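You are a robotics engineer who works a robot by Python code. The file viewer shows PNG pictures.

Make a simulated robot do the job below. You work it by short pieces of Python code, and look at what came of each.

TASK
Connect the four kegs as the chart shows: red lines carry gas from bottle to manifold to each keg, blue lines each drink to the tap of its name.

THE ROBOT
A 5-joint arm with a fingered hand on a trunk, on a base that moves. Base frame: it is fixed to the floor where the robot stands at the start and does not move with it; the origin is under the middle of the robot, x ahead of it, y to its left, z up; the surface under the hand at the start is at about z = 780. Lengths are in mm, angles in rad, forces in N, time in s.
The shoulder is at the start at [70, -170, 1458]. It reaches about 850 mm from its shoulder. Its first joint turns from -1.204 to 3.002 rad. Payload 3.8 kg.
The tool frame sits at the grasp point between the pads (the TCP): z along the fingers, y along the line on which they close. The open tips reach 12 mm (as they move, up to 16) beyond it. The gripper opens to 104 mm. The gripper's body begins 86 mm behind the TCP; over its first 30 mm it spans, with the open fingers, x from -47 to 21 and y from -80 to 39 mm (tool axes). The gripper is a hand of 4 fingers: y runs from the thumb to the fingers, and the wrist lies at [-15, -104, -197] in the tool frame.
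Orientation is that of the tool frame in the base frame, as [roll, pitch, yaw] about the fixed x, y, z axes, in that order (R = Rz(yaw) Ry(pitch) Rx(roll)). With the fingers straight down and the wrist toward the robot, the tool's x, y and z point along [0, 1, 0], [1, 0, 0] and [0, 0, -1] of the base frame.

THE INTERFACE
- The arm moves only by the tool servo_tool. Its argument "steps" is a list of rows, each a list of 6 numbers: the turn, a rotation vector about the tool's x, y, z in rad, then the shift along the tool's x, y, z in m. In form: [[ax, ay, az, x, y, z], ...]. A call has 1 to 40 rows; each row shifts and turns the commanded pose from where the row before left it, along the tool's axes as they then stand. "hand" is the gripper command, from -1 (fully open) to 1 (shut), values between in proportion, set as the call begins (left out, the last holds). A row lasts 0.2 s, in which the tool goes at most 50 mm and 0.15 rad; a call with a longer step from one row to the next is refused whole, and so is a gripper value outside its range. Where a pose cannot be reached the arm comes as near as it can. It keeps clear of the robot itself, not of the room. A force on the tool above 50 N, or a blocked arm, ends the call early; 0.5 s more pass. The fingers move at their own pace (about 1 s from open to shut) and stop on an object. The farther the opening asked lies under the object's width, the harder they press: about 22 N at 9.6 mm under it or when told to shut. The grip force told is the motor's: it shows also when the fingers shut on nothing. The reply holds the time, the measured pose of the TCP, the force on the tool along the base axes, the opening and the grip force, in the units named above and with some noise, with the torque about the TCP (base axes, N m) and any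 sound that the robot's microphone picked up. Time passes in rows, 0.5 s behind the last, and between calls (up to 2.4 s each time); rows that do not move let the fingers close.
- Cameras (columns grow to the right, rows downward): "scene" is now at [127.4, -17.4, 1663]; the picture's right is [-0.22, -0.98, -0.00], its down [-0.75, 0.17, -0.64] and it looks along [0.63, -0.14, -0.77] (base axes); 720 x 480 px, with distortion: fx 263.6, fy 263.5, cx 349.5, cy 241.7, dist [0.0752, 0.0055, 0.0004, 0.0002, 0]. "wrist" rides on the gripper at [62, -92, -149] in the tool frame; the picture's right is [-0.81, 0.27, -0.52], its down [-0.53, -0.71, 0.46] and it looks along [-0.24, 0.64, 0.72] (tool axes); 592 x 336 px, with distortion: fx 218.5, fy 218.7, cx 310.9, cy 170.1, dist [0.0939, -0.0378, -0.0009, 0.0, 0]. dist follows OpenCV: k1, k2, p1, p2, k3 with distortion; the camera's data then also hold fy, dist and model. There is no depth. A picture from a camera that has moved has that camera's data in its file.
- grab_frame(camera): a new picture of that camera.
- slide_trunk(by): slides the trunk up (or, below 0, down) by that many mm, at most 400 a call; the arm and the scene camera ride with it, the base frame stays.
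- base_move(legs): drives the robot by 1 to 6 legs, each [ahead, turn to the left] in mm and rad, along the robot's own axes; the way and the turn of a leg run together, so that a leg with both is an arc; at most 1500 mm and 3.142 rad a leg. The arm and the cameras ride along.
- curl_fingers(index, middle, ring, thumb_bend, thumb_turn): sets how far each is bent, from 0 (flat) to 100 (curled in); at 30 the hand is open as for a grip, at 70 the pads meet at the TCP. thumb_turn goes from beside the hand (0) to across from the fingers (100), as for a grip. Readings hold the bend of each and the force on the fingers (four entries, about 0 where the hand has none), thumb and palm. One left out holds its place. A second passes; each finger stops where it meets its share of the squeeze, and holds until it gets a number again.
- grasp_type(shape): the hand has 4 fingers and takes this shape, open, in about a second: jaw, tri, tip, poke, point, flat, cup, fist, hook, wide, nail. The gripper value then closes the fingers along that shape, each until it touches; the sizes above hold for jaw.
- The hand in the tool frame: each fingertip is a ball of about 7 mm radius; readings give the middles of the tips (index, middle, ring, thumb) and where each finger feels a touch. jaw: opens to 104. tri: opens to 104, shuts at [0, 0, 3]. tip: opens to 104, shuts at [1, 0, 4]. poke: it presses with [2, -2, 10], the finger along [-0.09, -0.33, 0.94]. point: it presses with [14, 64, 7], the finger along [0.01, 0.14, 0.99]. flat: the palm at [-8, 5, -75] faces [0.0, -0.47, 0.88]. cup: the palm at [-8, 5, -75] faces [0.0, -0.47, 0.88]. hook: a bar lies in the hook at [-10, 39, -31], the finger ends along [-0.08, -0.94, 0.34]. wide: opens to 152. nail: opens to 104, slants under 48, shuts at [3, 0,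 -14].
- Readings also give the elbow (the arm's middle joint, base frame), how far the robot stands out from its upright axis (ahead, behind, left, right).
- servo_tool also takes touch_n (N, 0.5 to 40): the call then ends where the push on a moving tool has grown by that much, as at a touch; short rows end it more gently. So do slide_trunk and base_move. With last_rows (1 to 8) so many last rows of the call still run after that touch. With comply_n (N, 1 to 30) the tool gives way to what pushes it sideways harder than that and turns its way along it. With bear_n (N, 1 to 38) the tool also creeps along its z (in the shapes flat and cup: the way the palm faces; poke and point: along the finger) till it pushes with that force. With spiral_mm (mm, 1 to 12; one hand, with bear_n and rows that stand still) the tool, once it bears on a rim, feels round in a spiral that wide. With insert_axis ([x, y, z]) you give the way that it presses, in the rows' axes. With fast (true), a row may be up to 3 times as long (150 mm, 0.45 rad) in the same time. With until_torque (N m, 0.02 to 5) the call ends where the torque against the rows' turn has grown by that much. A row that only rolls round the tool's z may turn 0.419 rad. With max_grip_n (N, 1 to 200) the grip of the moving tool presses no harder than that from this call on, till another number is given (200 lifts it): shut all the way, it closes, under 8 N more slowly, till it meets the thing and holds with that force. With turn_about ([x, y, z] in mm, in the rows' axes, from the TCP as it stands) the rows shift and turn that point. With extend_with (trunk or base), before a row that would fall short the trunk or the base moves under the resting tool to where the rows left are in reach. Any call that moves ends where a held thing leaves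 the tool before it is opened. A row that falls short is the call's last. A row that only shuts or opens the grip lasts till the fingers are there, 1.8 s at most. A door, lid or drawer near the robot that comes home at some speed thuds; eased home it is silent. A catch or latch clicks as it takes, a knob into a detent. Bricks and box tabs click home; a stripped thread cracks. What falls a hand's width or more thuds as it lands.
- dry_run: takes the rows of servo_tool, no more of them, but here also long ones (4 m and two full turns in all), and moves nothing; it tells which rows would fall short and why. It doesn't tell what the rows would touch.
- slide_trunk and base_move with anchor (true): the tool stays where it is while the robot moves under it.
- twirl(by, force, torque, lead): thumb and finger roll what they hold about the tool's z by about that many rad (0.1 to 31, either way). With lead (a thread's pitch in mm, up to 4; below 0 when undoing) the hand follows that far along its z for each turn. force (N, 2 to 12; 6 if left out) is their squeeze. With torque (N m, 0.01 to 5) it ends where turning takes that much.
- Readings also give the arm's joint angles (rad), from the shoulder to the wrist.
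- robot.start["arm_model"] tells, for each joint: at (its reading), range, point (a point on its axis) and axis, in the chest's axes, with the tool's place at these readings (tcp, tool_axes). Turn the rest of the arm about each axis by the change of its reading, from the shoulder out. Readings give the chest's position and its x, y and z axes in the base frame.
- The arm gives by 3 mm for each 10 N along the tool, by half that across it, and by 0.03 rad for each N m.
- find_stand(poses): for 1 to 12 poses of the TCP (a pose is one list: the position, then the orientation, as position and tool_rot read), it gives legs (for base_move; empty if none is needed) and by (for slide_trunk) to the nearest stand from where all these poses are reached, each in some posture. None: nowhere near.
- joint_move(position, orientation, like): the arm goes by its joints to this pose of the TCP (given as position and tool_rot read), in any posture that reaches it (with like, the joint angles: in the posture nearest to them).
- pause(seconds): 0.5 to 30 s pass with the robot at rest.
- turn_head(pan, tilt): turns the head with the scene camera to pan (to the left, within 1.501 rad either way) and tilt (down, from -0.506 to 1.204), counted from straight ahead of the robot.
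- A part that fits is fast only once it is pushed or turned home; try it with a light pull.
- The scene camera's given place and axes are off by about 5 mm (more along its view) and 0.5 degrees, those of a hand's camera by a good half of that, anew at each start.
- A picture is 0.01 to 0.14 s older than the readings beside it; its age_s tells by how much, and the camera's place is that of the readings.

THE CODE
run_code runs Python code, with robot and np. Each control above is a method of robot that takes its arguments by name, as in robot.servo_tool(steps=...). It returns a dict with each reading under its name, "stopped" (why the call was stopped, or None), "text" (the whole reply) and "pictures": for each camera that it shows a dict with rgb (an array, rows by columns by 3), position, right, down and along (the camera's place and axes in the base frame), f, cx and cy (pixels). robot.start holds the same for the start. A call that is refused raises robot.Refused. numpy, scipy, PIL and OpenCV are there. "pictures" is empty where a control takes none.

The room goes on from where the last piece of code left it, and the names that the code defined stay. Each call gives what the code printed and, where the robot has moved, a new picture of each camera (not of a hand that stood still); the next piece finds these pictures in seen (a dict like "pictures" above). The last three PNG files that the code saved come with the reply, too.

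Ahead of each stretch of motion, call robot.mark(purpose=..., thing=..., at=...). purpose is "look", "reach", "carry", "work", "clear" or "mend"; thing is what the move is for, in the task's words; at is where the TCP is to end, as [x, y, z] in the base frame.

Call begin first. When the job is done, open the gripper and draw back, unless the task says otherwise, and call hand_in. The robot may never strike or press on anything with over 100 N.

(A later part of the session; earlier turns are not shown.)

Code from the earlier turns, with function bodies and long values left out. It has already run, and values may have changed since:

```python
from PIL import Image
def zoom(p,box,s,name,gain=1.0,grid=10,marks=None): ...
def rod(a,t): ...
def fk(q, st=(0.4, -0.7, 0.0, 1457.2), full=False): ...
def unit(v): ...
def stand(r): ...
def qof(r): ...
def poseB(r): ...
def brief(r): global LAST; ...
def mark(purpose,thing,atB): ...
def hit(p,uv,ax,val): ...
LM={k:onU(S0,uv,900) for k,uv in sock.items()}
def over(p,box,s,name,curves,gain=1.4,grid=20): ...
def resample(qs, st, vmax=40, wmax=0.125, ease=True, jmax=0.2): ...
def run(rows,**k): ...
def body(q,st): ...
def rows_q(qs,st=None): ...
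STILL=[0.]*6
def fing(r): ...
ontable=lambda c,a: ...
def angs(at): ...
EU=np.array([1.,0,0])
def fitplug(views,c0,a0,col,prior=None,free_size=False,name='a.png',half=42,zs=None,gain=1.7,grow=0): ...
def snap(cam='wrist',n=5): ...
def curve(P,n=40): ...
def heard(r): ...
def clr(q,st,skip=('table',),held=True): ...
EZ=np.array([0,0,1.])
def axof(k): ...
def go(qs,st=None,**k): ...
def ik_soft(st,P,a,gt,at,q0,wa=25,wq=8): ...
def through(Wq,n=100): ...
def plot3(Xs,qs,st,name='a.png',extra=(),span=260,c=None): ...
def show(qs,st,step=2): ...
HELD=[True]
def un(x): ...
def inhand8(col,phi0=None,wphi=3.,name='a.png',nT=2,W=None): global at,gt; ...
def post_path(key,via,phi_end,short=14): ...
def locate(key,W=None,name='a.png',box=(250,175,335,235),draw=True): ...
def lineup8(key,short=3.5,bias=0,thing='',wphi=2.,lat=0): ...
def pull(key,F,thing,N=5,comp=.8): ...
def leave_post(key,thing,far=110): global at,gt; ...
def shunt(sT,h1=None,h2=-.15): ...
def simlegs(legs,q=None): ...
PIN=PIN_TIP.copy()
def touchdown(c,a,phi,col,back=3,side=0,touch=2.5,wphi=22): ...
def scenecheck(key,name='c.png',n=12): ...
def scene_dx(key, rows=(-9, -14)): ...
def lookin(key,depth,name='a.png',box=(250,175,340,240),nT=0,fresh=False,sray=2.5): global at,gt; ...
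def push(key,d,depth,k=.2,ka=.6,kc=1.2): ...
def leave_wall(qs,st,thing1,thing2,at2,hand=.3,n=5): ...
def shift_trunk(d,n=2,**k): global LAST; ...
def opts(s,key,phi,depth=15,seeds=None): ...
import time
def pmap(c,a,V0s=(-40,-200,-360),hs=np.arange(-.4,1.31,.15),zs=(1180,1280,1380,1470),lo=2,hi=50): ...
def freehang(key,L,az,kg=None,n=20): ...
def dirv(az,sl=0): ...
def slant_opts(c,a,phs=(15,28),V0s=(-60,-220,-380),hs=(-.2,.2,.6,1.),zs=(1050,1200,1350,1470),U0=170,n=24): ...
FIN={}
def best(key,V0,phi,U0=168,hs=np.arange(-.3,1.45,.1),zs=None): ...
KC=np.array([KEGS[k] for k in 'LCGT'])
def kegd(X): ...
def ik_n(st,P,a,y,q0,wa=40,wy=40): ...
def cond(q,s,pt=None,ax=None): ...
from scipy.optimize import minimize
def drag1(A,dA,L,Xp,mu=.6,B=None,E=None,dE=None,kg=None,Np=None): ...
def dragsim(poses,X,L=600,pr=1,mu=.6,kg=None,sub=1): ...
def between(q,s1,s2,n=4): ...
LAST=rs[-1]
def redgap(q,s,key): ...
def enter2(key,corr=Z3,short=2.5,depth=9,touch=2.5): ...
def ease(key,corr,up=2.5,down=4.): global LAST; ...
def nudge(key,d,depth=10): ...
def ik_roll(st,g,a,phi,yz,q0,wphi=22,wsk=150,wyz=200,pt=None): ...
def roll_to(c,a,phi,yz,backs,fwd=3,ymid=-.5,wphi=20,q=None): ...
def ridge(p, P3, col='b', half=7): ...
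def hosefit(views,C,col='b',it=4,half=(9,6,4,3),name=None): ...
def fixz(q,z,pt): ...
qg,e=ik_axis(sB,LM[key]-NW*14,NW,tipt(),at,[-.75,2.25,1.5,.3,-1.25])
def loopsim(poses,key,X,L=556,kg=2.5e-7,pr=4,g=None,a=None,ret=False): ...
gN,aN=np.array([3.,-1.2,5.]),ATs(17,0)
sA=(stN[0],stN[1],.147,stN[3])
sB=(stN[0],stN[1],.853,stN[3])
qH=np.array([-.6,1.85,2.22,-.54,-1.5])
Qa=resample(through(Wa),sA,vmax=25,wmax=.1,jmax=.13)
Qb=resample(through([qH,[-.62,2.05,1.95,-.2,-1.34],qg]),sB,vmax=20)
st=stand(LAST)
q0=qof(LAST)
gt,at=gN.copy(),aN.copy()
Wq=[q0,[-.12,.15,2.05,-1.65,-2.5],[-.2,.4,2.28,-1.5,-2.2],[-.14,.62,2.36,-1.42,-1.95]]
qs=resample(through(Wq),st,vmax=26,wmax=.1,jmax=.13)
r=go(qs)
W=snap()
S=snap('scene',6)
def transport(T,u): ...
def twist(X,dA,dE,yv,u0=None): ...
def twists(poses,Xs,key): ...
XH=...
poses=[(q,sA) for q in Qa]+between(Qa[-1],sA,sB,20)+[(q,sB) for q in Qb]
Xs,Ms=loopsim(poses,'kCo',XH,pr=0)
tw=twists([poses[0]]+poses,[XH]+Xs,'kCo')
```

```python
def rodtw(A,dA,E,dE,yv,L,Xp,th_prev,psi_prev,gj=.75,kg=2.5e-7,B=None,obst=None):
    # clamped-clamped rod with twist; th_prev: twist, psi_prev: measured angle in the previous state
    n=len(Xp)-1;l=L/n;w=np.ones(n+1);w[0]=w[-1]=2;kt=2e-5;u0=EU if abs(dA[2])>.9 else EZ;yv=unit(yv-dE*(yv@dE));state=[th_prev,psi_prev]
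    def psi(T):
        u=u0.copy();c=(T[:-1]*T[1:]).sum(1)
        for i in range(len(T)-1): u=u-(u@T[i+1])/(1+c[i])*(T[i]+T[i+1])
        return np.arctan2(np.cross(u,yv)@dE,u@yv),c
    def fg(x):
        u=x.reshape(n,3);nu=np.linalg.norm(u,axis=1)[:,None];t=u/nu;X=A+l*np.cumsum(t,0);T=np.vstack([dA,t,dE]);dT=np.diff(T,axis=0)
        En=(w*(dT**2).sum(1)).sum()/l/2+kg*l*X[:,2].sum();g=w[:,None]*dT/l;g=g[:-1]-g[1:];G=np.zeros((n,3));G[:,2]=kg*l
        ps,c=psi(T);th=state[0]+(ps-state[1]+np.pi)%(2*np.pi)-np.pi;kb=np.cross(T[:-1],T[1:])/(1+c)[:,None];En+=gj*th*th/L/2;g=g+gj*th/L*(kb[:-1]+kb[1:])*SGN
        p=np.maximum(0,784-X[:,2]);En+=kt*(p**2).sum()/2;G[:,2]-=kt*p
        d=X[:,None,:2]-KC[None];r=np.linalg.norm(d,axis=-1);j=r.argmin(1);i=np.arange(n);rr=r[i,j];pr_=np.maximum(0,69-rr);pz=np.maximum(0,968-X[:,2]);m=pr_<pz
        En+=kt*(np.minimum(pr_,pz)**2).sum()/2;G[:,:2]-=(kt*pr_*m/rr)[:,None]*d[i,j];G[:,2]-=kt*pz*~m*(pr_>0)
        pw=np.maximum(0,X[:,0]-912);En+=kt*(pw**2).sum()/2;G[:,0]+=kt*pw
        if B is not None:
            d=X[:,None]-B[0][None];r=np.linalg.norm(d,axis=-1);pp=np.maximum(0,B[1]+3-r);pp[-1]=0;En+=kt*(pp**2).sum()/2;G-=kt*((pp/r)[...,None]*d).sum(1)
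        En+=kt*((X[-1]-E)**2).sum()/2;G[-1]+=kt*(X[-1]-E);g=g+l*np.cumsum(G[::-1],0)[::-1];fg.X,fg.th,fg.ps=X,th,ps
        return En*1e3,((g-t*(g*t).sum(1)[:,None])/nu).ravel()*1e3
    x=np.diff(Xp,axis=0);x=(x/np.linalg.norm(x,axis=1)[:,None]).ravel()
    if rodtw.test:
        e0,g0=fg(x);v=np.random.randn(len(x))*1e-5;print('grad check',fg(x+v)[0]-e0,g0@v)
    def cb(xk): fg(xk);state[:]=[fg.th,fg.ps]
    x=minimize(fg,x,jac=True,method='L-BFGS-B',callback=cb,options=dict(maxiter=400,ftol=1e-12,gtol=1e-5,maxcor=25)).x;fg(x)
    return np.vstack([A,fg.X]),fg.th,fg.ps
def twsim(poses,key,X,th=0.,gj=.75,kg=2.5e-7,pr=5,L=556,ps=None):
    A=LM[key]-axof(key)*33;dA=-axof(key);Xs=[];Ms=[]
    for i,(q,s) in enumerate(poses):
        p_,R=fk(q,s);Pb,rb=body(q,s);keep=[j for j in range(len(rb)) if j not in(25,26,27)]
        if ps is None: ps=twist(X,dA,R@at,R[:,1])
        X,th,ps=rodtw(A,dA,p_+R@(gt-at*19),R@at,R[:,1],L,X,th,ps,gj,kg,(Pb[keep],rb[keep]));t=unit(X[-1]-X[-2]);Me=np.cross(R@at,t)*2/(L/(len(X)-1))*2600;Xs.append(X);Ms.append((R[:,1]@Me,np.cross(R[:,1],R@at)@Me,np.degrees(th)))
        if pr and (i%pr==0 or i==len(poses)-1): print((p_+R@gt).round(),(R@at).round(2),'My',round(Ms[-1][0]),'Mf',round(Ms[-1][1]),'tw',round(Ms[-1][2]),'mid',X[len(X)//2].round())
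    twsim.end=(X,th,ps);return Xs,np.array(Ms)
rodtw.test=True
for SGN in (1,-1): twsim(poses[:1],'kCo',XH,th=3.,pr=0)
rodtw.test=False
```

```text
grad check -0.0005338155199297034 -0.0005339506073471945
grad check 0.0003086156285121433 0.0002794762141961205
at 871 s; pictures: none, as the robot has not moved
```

```python
SGN=1;t0=time.time()
poses=[(q,sA) for q in Qa]+between(Qa[-1],sA,sB,20)+[(q,sB) for q in Qb]
print('as is');Xa,Ma=twsim(poses,'kCo',XH,pr=6);print(Ma[:,0].min().round(),Ma[:,0].max().round())
print('untwisted at the table');Xb,Mb=twsim(poses,'kCo',Xs[0],pr=6);print(Mb[:,0].min().round(),Mb[:,0].max().round(),time.time()-t0)
plot3(Xa[::6]+[Xa[-1]],None,sB,span=330,c=(720,-220,1050));plot3(Xb[::6]+[Xb[-1]],None,sB,span=330,c=(720,-220,1050),name='b.png')
```

```text
as is
[ 595. -289.  789.] [-0.24 -0.97 -0.02] My -10 Mf -2 tw 87 mid [683. -87. 947.]
[ 630. -312.  828.] [-0.28 -0.95 -0.12] My 0 Mf 3 tw 85 mid [704. -78. 959.]
[ 625. -370.  893.] [-0.14 -0.97 -0.21] My 6 Mf 9 tw 140 mid [ 673. -106.  987.]
[ 639. -439.  996.] [ 0.14 -0.99 -0.05] My 4 Mf 13 tw 216 mid [ 640. -157. 1024.]
[ 671. -479. 1102.] [ 0.42 -0.89  0.16] My 4 Mf 12 tw 275 mid [ 626. -204. 1070.]
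[ 738. -457. 1180.] [ 0.6  -0.79  0.11] My 1 Mf 17 tw 297 mid [ 638. -202. 1120.]
[ 779. -351. 1184.] [ 0.73 -0.67  0.11] My 1 Mf 19 tw 262 mid [ 673. -115. 1120.]
[ 797. -219. 1184.] [ 0.86 -0.5   0.11] My 12 Mf 15 tw 235 mid [ 786.  -18. 1131.]
[ 788.  -86. 1184.] [ 0.94 -0.31  0.11] My 26 Mf 16 tw 260 mid [ 846.   15. 1109.]
[ 797.  -13. 1191.] [ 0.98 -0.18  0.09] My 26 Mf 29 tw 309 mid [ 852.   20. 1063.]
[ 879.   -2. 1203.] [ 1.   -0.04  0.02] My 24 Mf 28 tw 317 mid [ 887.   -3. 1040.]
-10.0 29.0
untwisted at the table
[ 595. -289.  789.] [-0.24 -0.97 -0.02] My -11 Mf 0 tw 0 mid [670. -96. 956.]
[ 630. -312.  828.] [-0.28 -0.95 -0.12] My -3 Mf 6 tw 1 mid [682. -87. 973.]
[ 625. -370.  893.] [-0.14 -0.97 -0.21] My 0 Mf 11 tw 56 mid [ 655. -115. 1005.]
[ 639. -439.  996.] [ 0.14 -0.99 -0.05] My -1 Mf 11 tw 128 mid [ 630. -163. 1041.]
[ 671. -479. 1102.] [ 0.42 -0.89  0.16] My -1 Mf 10 tw 184 mid [ 621. -207. 1083.]
[ 738. -457. 1180.] [ 0.6  -0.79  0.11] My -3 Mf 13 tw 207 mid [ 636. -204. 1134.]
[ 779. -351. 1184.] [ 0.73 -0.67  0.11] My -4 Mf 14 tw 177 mid [ 665. -119. 1134.]
[ 797. -219. 1184.] [ 0.86 -0.5   0.11] My 8 Mf 13 tw 150 mid [ 767.  -16. 1122.]
[ 788.  -86. 1184.] [ 0.94 -0.31  0.11] My 21 Mf 20 tw 180 mid [ 830.   18. 1077.]
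[ 797.  -13. 1191.] [ 0.98 -0.18  0.09] My 21 Mf 29 tw 224 mid [ 836.   20. 1047.]
[ 879.   -2. 1203.] [ 1.   -0.04  0.02] My 23 Mf 27 tw 225 mid [ 877.   -0. 1036.]
-11.0 23.0 6.640062570571899
at 871 s; pictures: a.png, b.png
```

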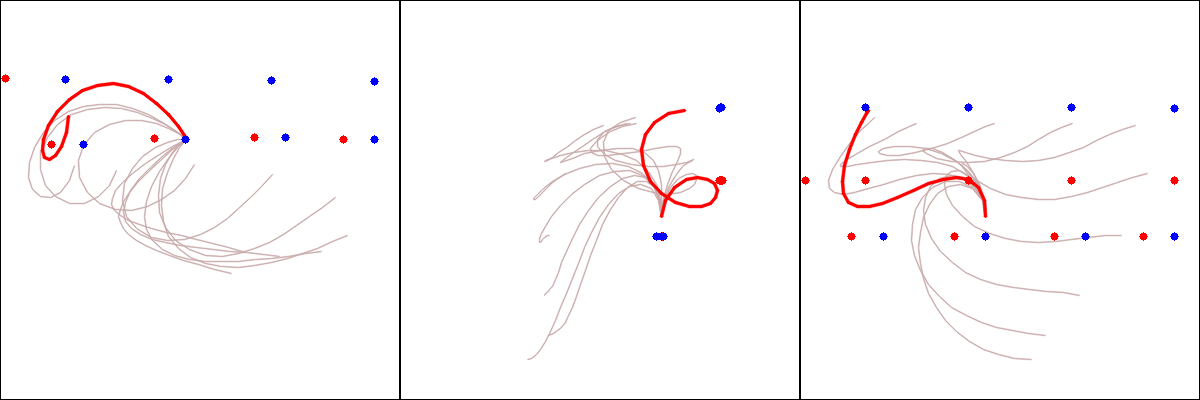

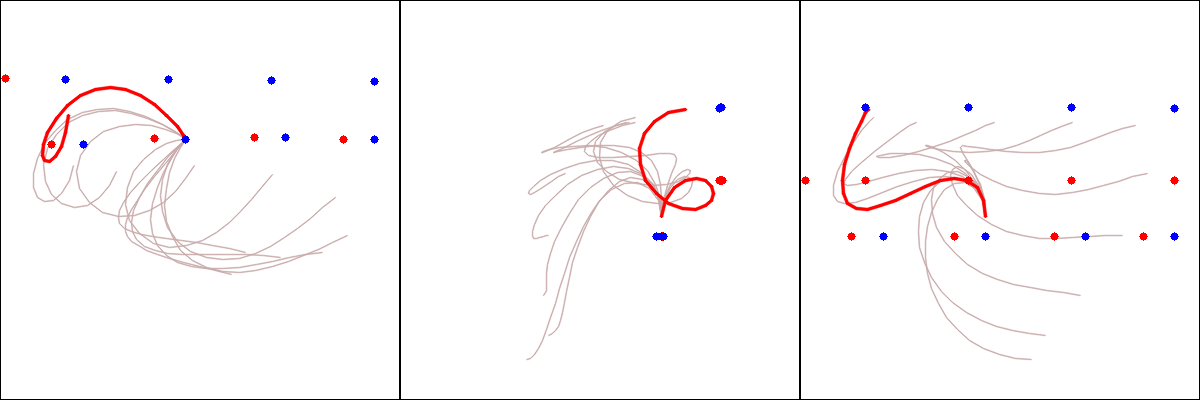

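```python
def tableshape(key,c,a,via,L=556,kg=2.5e-7):
    A=LM[key]-axof(key)*33;X=curve([A,A-axof(key)*40]+list(via)+[c-a*60,c-a*19],21)
    for i in range(2): X,M=drag1(A,-axof(key),L,X,mu=0,E=c-a*19,dE=a,kg=kg)
    return X
for cL,az in (((530,40),135),((540,100),110),((480,-80),160)):
    cL=np.array([*cL,788.]);aL=dirv(az);XL=tableshape('kCo',cL,aL,[(760,-150,1080),(680,-90,960)])
    o=[x for x in pmap(cL,aL,V0s=(-197,),hs=np.arange(.5,1.2,.05),zs=(1200,1260,1320,1392,1460),lo=4,hi=22)];print(cL,az,len(o),[(round(x[0]),round(x[1][2],2),x[1][3],x[2].round(2).tolist(),x[3][:2]) for x in o[:6]])
    if not o: continue
    x=min(o,key=lambda x:abs(x[1][2]-.85)+abs(x[1][3]-1392)/500);s0=x[1];s1=(s0[0],s0[1],.853,1392.5)
    WL=[x[2],[-.5,.3,2.3,-.9,0.1],[-.55,.6,2.32,-.5,-.6],[-.6,1.3,2.3,-.5,-.9],qH]
    QL=resample(through(WL),s1,vmax=25,wmax=.1,jmax=.13);poses=[(x[2],s0)]+between(x[2],s0,s1,4)+[(q,s1) for q in QL]+[(q,sB) for q in Qb]
    Xc,Mc=twsim(poses,'kCo',XL,pr=5);print(Mc[:,0].min().round(),Mc[:,0].max().round())
    plot3(Xc[::6]+[Xc[-1]],None,sB,span=330,c=(720,-120,1050),name={135:'a',110:'b',160:'c'}[az]+'.png')
```

```text
[530.  40. 788.] 135 37 [(5, np.float64(0.75), 1460, [-0.07, -0.11, 1.25, -0.53, -0.01], (14, 'self')), (9, np.float64(0.8), 1200, [-0.12, -0.1, 2.23, -1.46, 0.07], (14, 'self')), (7, np.float64(0.8), 1320, [-0.2, -0.12, 1.88, -1.03, 0.01], (13, 'self')), (6, np.float64(0.8), 1392, [-0.17, -0.09, 1.6, -0.78, 0.03], (20, 'self')), (5, np.float64(0.8), 1460, [-0.09, -0.07, 1.27, -0.53, 0.05], (26, 'self')), (8, np.float64(0.85), 1200, [-0.13, -0.09, 2.26, -1.47, 0.07], (16, 'self'))]
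[535.  36. 785.] [-0.68  0.71 -0.19] My -10 Mf -7 tw 3 mid [ 646. -133.  974.]
[534.  37. 786.] [-0.68  0.71 -0.19] My -10 Mf -7 tw 2 mid [ 646. -132.  974.]
[566. -24. 874.] [-0.67  0.68 -0.32] My -4 Mf -19 tw 62 mid [ 639. -236. 1039.]
[589. -70. 960.] [-0.67  0.51 -0.54] My -13 Mf -22 tw 33 mid [ 672. -269. 1142.]
[ 619.  -58. 1001.] [-0.53  0.27 -0.81] My -17 Mf 0 tw -74 mid [ 732. -160. 1235.]
[ 644.  -57. 1036.] [-0.22  0.01 -0.98] My -5 Mf 4 tw -106 mid [ 775. -116. 1253.]
[ 684.  -73. 1062.] [ 0.13 -0.29 -0.95] My 5 Mf 2 tw -112 mid [ 810.  -76. 1249.]
[ 720.  -66. 1103.] [ 0.51 -0.44 -0.74] My 17 Mf -2 tw -97 mid [ 835.  -34. 1226.]
[ 747.  -47. 1143.] [ 0.82 -0.42 -0.39] My 22 Mf 25 tw 42 mid [ 805.   37. 1078.]
[ 769.  -25. 1178.] [ 0.97 -0.26  0.03] My 15 Mf 26 tw 89 mid [ 787.   23. 1034.]
[ 797.  -13. 1191.] [ 0.98 -0.18  0.09] My 15 Mf 24 tw 94 mid [ 802.   20. 1031.]
[ 874.   -1. 1204.] [ 1.   -0.06  0.03] My 20 Mf 19 tw 94 mid [ 839.   15. 1032.]
[ 879.   -2. 1203.] [ 1.   -0.04  0.02] My 21 Mf 19 tw 92 mid [ 842.   14. 1031.]
-21.0 27.0
[540. 100. 788.] 110 0 []
[480. -80. 788.] 160 1 [(13, np.float64(1.1), 1200, [-1.08, 1.34, 2.44, -0.54, 1.37], (100, 'x3'))]
[467. -92. 782.] [-0.95  0.32 -0.01] My -13 Mf 8 tw 11 mid [ 670. -103.  957.]
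[ 484. -168.  974.] [-0.84  0.54 -0.01] My 5 Mf 29 tw -57 mid [ 704.  -73. 1042.]
[ 553. -138.  955.] [-0.61  0.78 -0.13] My -4 Mf -16 tw 193 mid [ 686. -341. 1079.]
[571. -67. 951.] [-0.63  0.72 -0.29] My -13 Mf -18 tw 146 mid [ 657. -275. 1116.]
[593. -63. 965.] [-0.66  0.43 -0.62] My -18 Mf 10 tw 19 mid [ 724. -125. 1207.]
[ 624.  -53. 1010.] [-0.46  0.21 -0.86] My -8 Mf 11 tw -14 mid [ 764. -117. 1240.]
[ 653.  -62. 1041.] [-0.14 -0.06 -0.99] My 0 Mf 5 tw -27 mid [ 780. -113. 1255.]
[ 693.  -73. 1071.] [ 0.21 -0.34 -0.92] My 5 Mf -2 tw -39 mid [ 797. -103. 1262.]
[ 726.  -62. 1112.] [ 0.59 -0.45 -0.68] My -1 Mf -13 tw -73 mid [ 764. -133. 1273.]
[ 752.  -43. 1150.] [ 0.87 -0.4  -0.31] My -15 Mf -11 tw -141 mid [ 694. -170. 1248.]
[ 771.  -22. 1182.] [ 0.97 -0.22  0.08] My -10 Mf -15 tw -156 mid [ 718. -146. 1259.]
[ 813.   -8. 1196.] [ 0.98 -0.16  0.08] My -6 Mf -17 tw -164 mid [ 760. -131. 1274.]
[ 879.   -2. 1203.] [ 1.   -0.04  0.02] My -10 Mf -27 tw -177 mid [ 855. -135. 1284.]
-21.0 6.0
at 871 s; pictures: a.png, c.png
```

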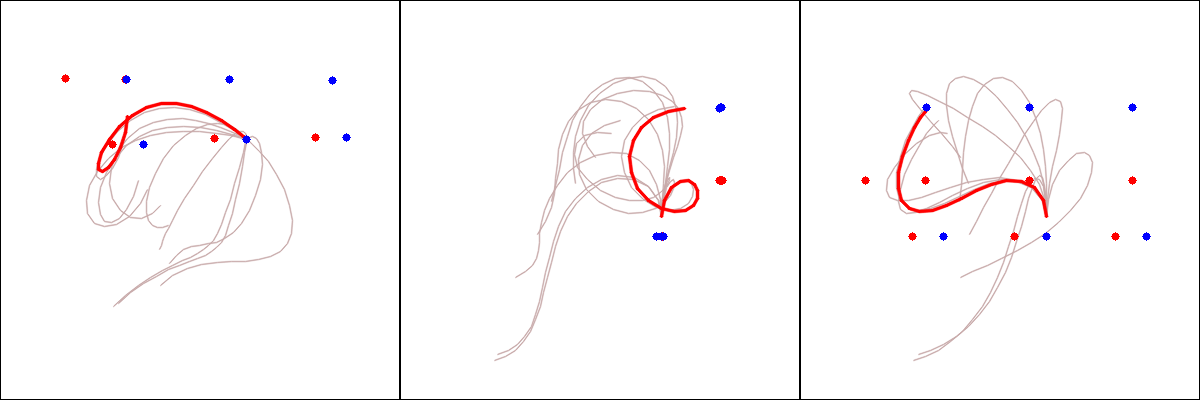

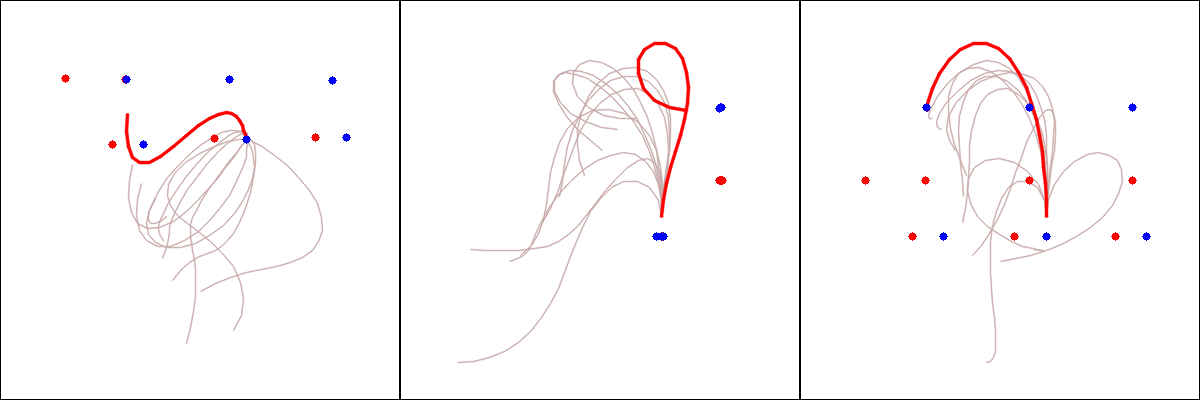

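```python
XF=curve(FIN['C'][2:-2],21);outs=[]
for th in (-270,-180,-90,0,90,180,275):
    X=XF.copy();t_=0;ps=None
    for k in range(6):
        Xq,Mq=twsim([(qg,sB)],'kCo',X,th=t_+np.radians(th)/6,pr=0);X,t_,ps=twsim.end
    print(th,Mq.round(),X[10].round());outs.append(X)
plot3(outs,None,sB,span=330,c=(720,-120,1100))
```

```text
-270 [[  -2.   14. -248.]] [ 659. -130. 1162.]
-180 [[   1.   11. -164.]] [ 656. -123. 1163.]
-90 [[  3.   8. -80.]] [ 653. -115. 1161.]
0 [[5. 5. 2.]] [ 649. -105. 1157.]
90 [[ 7.  2. 81.]] [ 645.  -89. 1148.]
180 [[ 10.  -1. 148.]] [ 644.  -64. 1130.]
275 [[19.  3. 65.]] [ 749.   26. 1042.]
at 871 s; pictures: a.png
```

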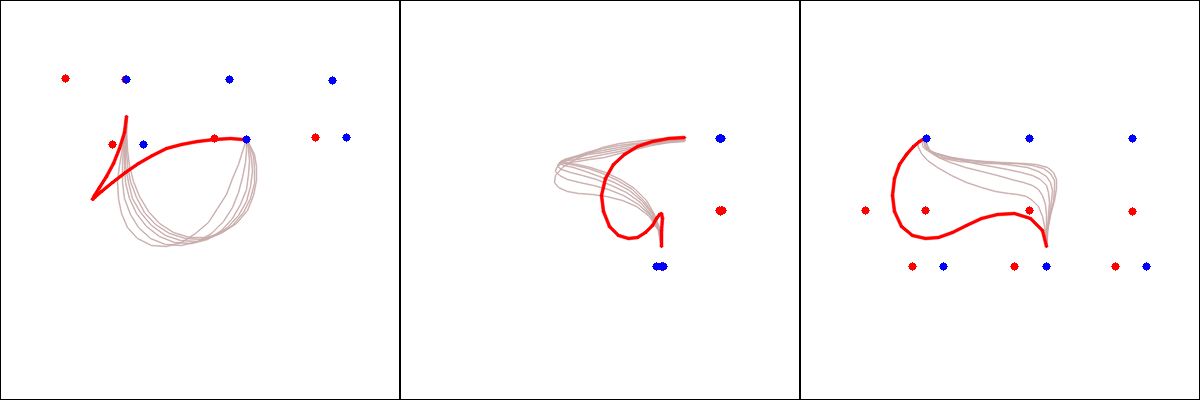

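```python
st=stand(LAST);q0=qof(LAST);sB=(st[0],st[1],.86,st[3])
S=snap('scene',6);print([hit(S,np.array(uv,float),2,783).round().tolist() for uv in ((130,447),(180,418),(220,396),(260,381),(300,376))])
qm=np.array([.02,.03,1.85,-1.85,-2.55]);qs1=resample(through([q0,[-.2,.38,2.27,-1.55,-2.2],[-.12,.15,2.05,-1.72,-2.45],qm]),st,vmax=32,wmax=.12,jmax=.15);show(qs1,st,4);simlegs([[0,.86-st[2]]],qm)
for c_ in ((570,10),(555,25)):
  for az in (-64,-50):
    q=ik_roll(sB,np.array([*c_,803.]),dirv(az),5,-.2,[.4,0,1,-1.85,-2.7],wphi=3,wyz=30);p_,R=fk(q,sB);print(c_,az,q.round(2),angs(R.T@dirv(az)),R[:,1].round(2),(p_+R@PIN).round(),clr(q,sB))
```

```text
[[628.0, 187.0, 783.0], [636.0, 87.0, 783.0], [642.0, -5.0, 783.0], [630.0, -107.0, 783.0], [593.0, -212.0, 783.0]]
[-0.13  0.61  2.36 -1.43 -1.96] [ 690. -487. 1123.] [-0.19 -0.93 -0.31] [ 0.13  0.29 -0.95] -2 (127, 'x3', 15)
[-0.2   0.4   2.28 -1.54 -2.17] [ 644. -462. 1023.] [-0.25 -0.94 -0.24] [-0.16  0.29 -0.94] 7 (113, 'self', 0)
[-0.12  0.15  2.05 -1.72 -2.45] [ 608. -400.  919.] [-0.24 -0.95 -0.2 ] [-0.54  0.3  -0.78] 13 (80, 'self', 0)
[ 0.02  0.03  1.85 -1.85 -2.55] [ 612. -347.  887.] [-0.23 -0.95 -0.21] [-0.71  0.31 -0.63] 15 (59, 'self', 4)
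[0.   0.69] [ 167.37 -197.59    0.86 1392.5 ] (91, 'table', 25) [600. -27. 890.]
(570, 10) -64 [ 0.38 -0.05  1.03 -1.88 -2.63] phi 11.0 skew 0.0 [-0.88 -0.43 -0.2 ] [570.  10. 803.] (53, 'self', 0)
(570, 10) -50 [ 0.33 -0.03  1.13 -1.9  -2.94] phi 3.3 skew -0.0 [-0.75 -0.63 -0.2 ] [570.  10. 803.] (55, 'self', 0)
(555, 25) -64 [ 0.38 -0.08  1.03 -1.87 -2.62] phi 9.3 skew 0.0 [-0.88 -0.43 -0.2 ] [555.  25. 803.] (49, 'self', 0)
(555, 25) -50 [ 0.33 -0.07  1.13 -1.9  -2.93] phi 1.7 skew -0.0 [-0.75 -0.63 -0.2 ] [555.  25. 803.] (50, 'self', 1)
at 874 s; pictures: none, as the robot has not moved
```

```python
mark('mend','free plug of the blue CIDER line: lay it down to let the hose untwist',(572,8,800))
r=go(qs1);brief(robot.base_move(legs=[[0,float(.86-stand(LAST)[2])]]));st=stand(LAST)
qd=ik_roll(st,np.array([575,5,828.]),dirv(-62),8,-.3,[.25,0,1.3,-1.88,-2.65],wphi=3,wyz=30)
r=go(resample(through([qof(LAST),(qof(LAST)+qd)/2,qd]),st,vmax=20,wmax=.1));fing(r)
W=snap();over(W,(200,130,400,290),5,'a.png',[],1.9,10)
S=snap('scene',6);Image.fromarray(zoom(S,(280,190,480,380),5,None,1.6,50)).save('b.png')
```

```text
t=876.6 stop=None P=[ 608.5 -342.5  888.9] F=[ 0.  -0.2  0.8] T=[-0.03  0.04  0.01] w=9.9 gf=21.7 q=[ 0.017  0.031  1.845 -1.841 -2.546] st=[ 167.349 -197.393    0.169 1392.5  ]
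    ['touch: [[0.6, 7.8, 3.6], -, -, [2.5, -7.8, 2.0]]', "joints allow a turn about the tool's z of: [0.0, 0.0]"]
t=879.1 stop=None P=[602.2 -27.8 887.6] F=[-0.4 -0.2 -0.7] T=[ 0.02 -0.02 -0.02] w=9.9 gf=22.3 q=[ 0.017  0.031  1.845 -1.84  -2.553] st=[ 167.66  -197.455    0.862 1392.5  ]
    ['touch: [[0.9, 8.0, 2.9], -, -, [0.8, -8.3, 1.8]]']
t=881.0 stop=None P=[574.1   5.  830.4] F=[0.  0.7 0.4] T=[-0.03 -0.01 -0.02] w=9.9 gf=21.6 q=[ 0.264 -0.035  1.323 -1.939 -2.691] st=[ 167.535 -197.269    0.861 1392.5  ]
    ['touch: [[1.0, 8.1, 2.8], -, -, [2.6, -7.3, 2.2]]', "joints allow a turn about the tool's z of: [0.0, 0.0]"]
   tips [[0.5, 8.4, 2.8], [-8.2, -1.9, -58.6], [-24.7, -5.1, -65.6], [2.7, -12.2, 1.9]] forces [20.0, 0.1, 0.0, 0.0, 19.8, 0.1] bend [70.0, 100.0, 100.0, 64.0, 100.0]
at 883 s; pictures: scene, wrist, a.png, b.png
```

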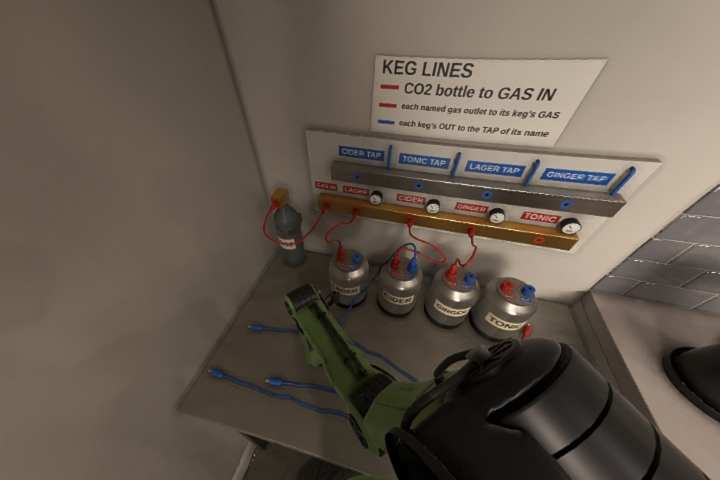

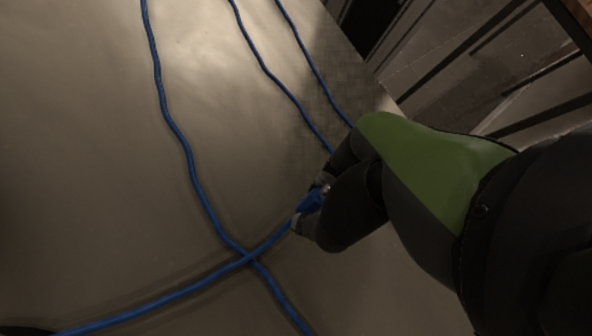

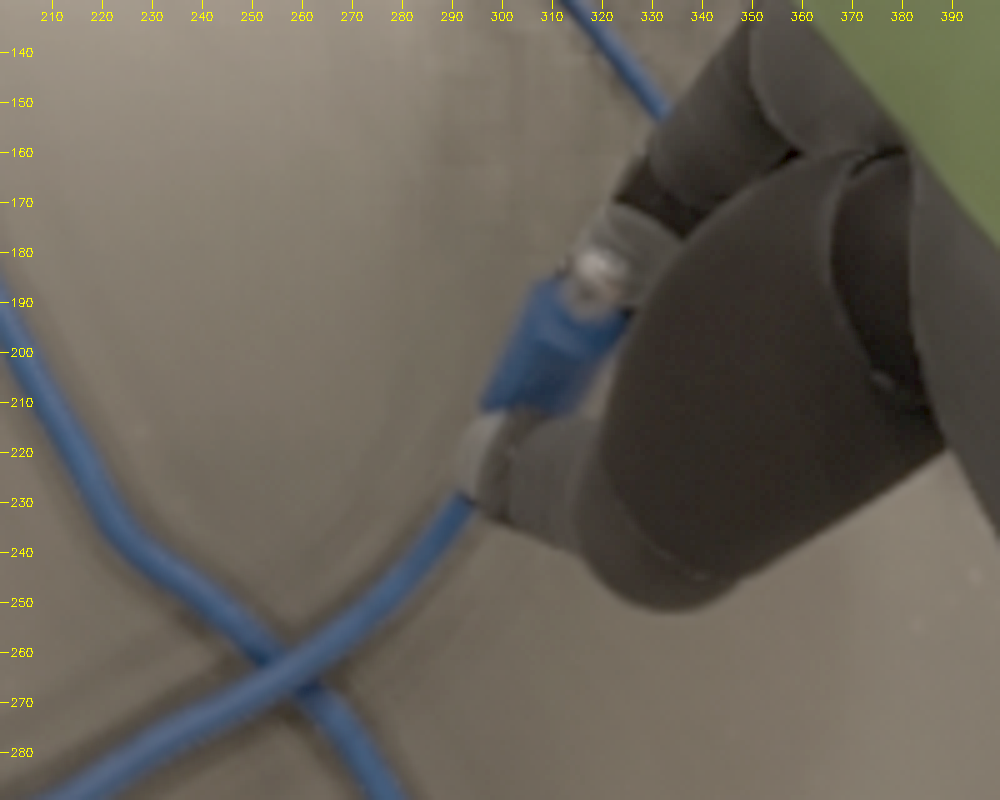

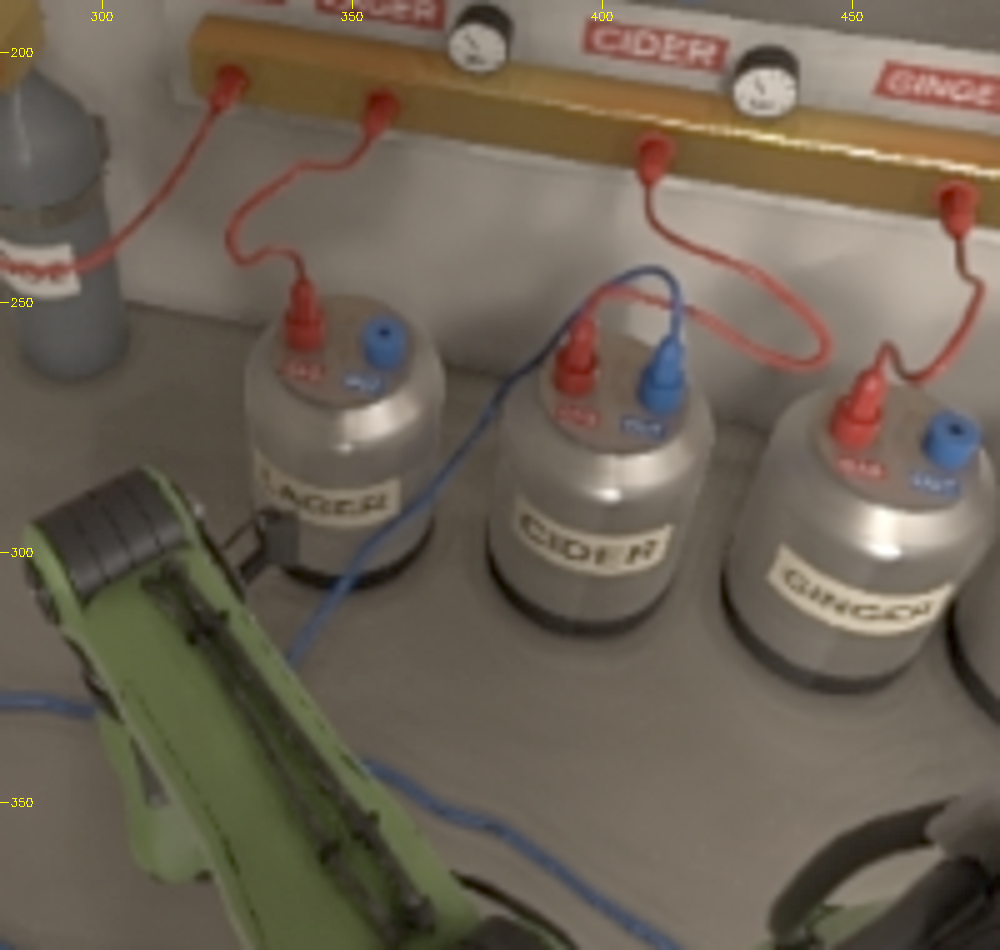

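```python
q1=ik_roll(st,np.array([566,14,812.]),dirv(-62),8,-.22,qof(LAST),wphi=3,wyz=30);q2=ik_roll(st,np.array([556,24,797.]),dirv(-62),8,-.15,q1,wphi=3,wyz=30)
r=run(rows_q(resample(through([qof(LAST),q1,q2]),st,vmax=6,wmax=.05)),touch_n=3.5);fing(r)
W=snap();over(W,(200,130,400,290),5,'b.png',[],1.9,10)
mark('clear','let go of the free plug of the blue CIDER line',poseB(LAST)[0]+EZ*50)
r=run([STILL]*4,hand=.2);HELD[0]=False;print(heard(r))
W=snap();over(W,(200,130,400,290),5,'a.png',[],1.9,10);
```

```text
t=887.9 stop=stopped in row 9: the force on the tool changed by as much as was asked; the commanded pose now lies on the row's line, as far along as the tool got P=[557.2  21.7 802.3] F=[-0.1 -0.2  3.8] T=[-0.03 -0.08 -0.03] w=10.2 gf=22.9 q=[ 0.426 -0.068  0.929 -1.871 -2.658] st=[ 167.052 -197.431    0.861 1392.5  ]
    ['touch: [[0.5, 7.4, 3.1], [-3.0, 7.3, -33.4], -, [2.2, -8.0, 1.8]]', "joints allow a turn about the tool's z of: [0.0, 0.0]", "stopped in row 9: the force on the tool changed by as much as was asked; the commanded pose now lies on the row's line, as far along as the tool got"]
   tips [[0.5, 8.4, 2.6], [-8.2, -1.9, -58.6], [-24.7, -5.1, -65.6], [2.0, -13.6, 0.5]] forces [20.3, 1.7, 0.0, 0.1, 21.3, 0.0] bend [69.0, 100.0, 100.0, 63.0, 100.0]
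t=890.5 stop=None P=[556.4  21.  801.4] F=[ 0.3 -0.3 -0.1] T=[-0.05 -0.04  0.01] w=43.0 gf=0.1 q=[ 0.422 -0.068  0.934 -1.873 -2.66 ] st=[ 167.535 -197.269    0.861 1392.5  ]
    ['mean force: [-0.09, -0.44, 0.13]', "joints allow a turn about the tool's z of: [0.0, 0.0]"]
[]
at 891 s; pictures: scene, wrist, b.png, a.png
```

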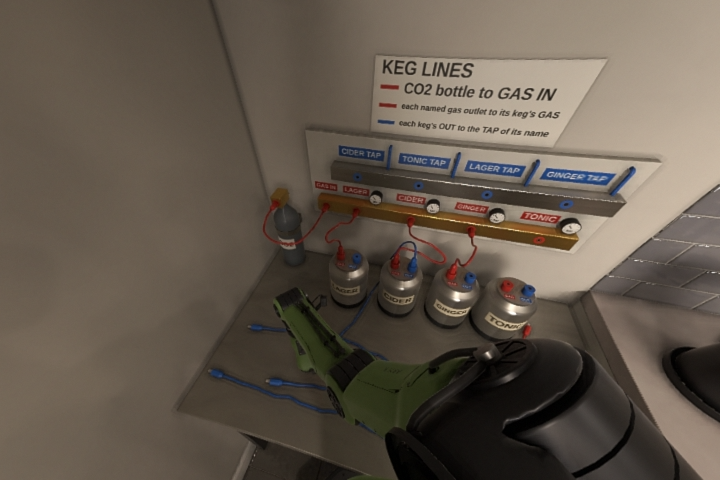

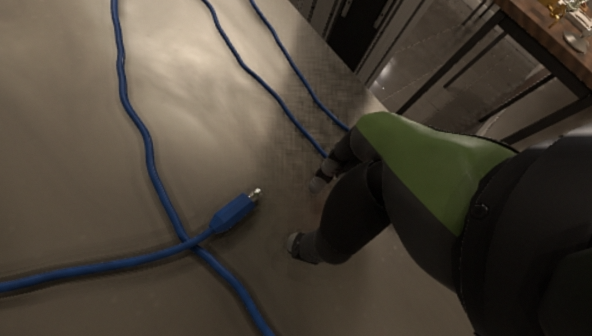

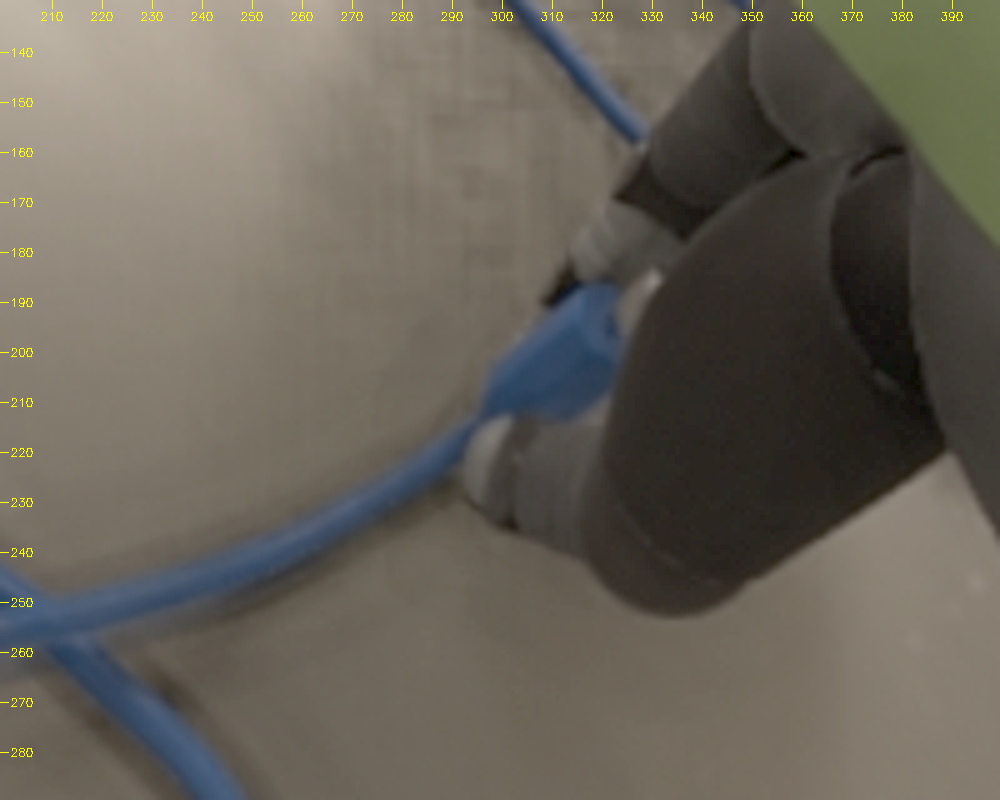

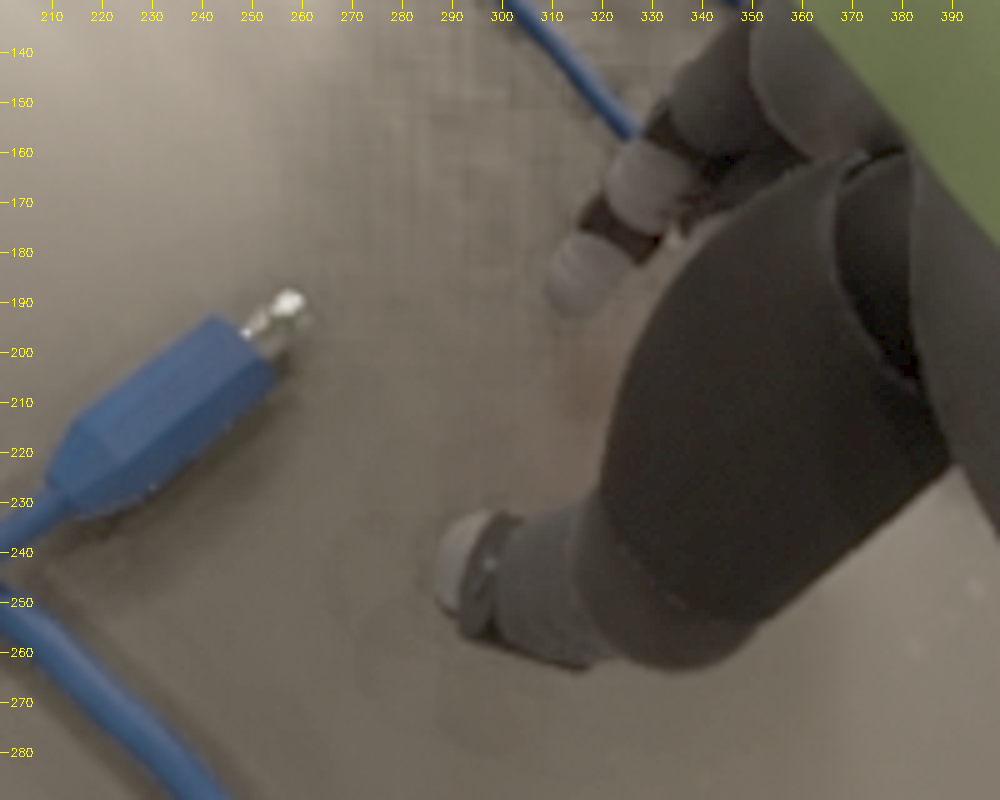

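```python
W=snap(n=6);c0=hit(W,np.array([232.,213]),2,788);t_=hit(W,np.array([257.,190]),2,788);print(c0,t_)
cT,aT=fitplug([W],c0,unit(t_-c0),'b',ontable,half=40,name='a.png');print(cT.round(1),aT.round(3),np.degrees(np.arctan2(aT[1],aT[0])),fitplug.cost)
print([hit(W,np.array(uv,float),2,783).round().tolist() for uv in ((140,130),(160,195),(185,240),(230,280),(270,333))])
st=stand(LAST)
for h in (.861,1.0,1.15):
  for z in (1250,1320,1392.5):
    s=(st[0],st[1],h,z);row=[]
    for az in (140,150,160):
        q=ik_roll(s,cT+EZ*2,dirv(az),12,0,[-.3,.2,1.8,-.8,0],wphi=6);p_,R=fk(q,s);row+=[az,q.round(2),angs(R.T@dirv(az)),R[2,1].round(2),clr(q,s)[:2],'|']
    print(h,z,*row)
```

```text
[604.305 -15.837 788.   ] [577.201 -20.853 788.   ]
[602.6 -16.3 788.1] [-0.993 -0.115 -0.016] -173.40860037450352 12.000857265721102
[[622.0, -118.0, 783.0], [636.0, -59.0, 783.0], [639.0, -19.0, 783.0], [630.0, 24.0, 783.0], [628.0, 69.0, 783.0]]
0.861 1250 140 [-0.17  0.15  2.12 -1.31  0.02] phi -7.8 skew -0.0 0.0 (79, 'self') | 150 [-0.18  0.13  2.13 -1.27 -0.2 ] phi -14.4 skew -0.0 -0.0 (77, 'self') | 160 [-0.22  0.11  2.14 -1.19 -0.42] phi -21.7 skew -0.0 -0.0 (74, 'self') |
0.861 1320 140 [-0.2   0.13  1.9  -1.06  0.02] phi -6.7 skew -0.0 0.0 (77, 'self') | 150 [-0.21  0.11  1.91 -1.02 -0.2 ] phi -13.4 skew -0.0 -0.0 (75, 'self') | 160 [-0.24  0.09  1.91 -0.95 -0.43] phi -20.8 skew -0.0 -0.0 (72, 'self') |
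0.861 1392.5 140 [-0.18  0.11  1.63 -0.8   0.01] phi -5.8 skew -0.0 0.0 (74, 'self') | 150 [-0.19  0.09  1.63 -0.77 -0.21] phi -12.7 skew -0.0 -0.0 (72, 'self') | 160 [-0.21  0.08  1.63 -0.7  -0.43] phi -20.3 skew -0.0 -0.0 (70, 'self') |
1.0 1250 140 [-0.28  0.34  2.18 -1.3   0.27] phi -9.7 skew -0.0 0.0 (98, 'kegL') | 150 [-0.29  0.32  2.18 -1.24  0.06] phi -15.7 skew -0.0 0.0 (102, 'kegL') | 160 [-0.33  0.32  2.19 -1.16 -0.14] phi -22.1 skew -0.0 0.0 (102, 'self') |
1.0 1320 140 [-0.3   0.29  1.95 -1.04  0.26] phi -7.2 skew -0.0 0.0 (96, 'kegL') | 150 [-0.31  0.28  1.96 -1.    0.05] phi -13.5 skew -0.0 0.0 (97, 'self') | 160 [-0.33  0.27  1.96 -0.93 -0.16] phi -20.1 skew -0.0 0.0 (95, 'self') |
1.0 1392.5 140 [-0.27  0.24  1.68 -0.78  0.24] phi -5.4 skew -0.0 0.0 (92, 'self') | 150 [-0.28  0.23  1.68 -0.75  0.02] phi -12.0 skew -0.0 0.0 (90, 'self') | 160 [-0.29  0.22  1.68 -0.69 -0.19] phi -18.8 skew -0.0 0.0 (89, 'self') |
1.15 1250 140 [-0.44  0.57  2.23 -1.27  0.6 ] phi -11.0 skew -0.0 0.0 (99, 'kegL') | 150 [-0.46  0.57  2.23 -1.2   0.42] phi -16.0 skew -0.0 0.0 (102, 'kegL') | 160 [-0.49  0.58  2.23 -1.11  0.25] phi -20.9 skew -0.0 0.0 (107, 'kegL') |
1.15 1320 140 [-0.45  0.49  1.99 -0.99  0.58] phi -6.6 skew -0.0 0.0 (96, 'kegL') | 150 [-0.45  0.48  2.   -0.95  0.38] phi -12.4 skew -0.0 0.0 (100, 'kegL') | 160 [-0.47  0.47  2.   -0.88  0.18] phi -18.0 skew -0.0 0.0 (105, 'kegL') |
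1.15 1392.5 140 [-0.4   0.4   1.71 -0.74  0.52] phi -3.8 skew -0.0 0.0 (94, 'kegL') | 150 [-0.4   0.38  1.72 -0.71  0.31] phi -10.1 skew -0.0 0.0 (99, 'kegL') | 160 [-0.41  0.37  1.72 -0.66  0.1 ] phi -16.2 skew -0.0 0.0 (104, 'kegL') |
at 891 s; pictures: a.png
```

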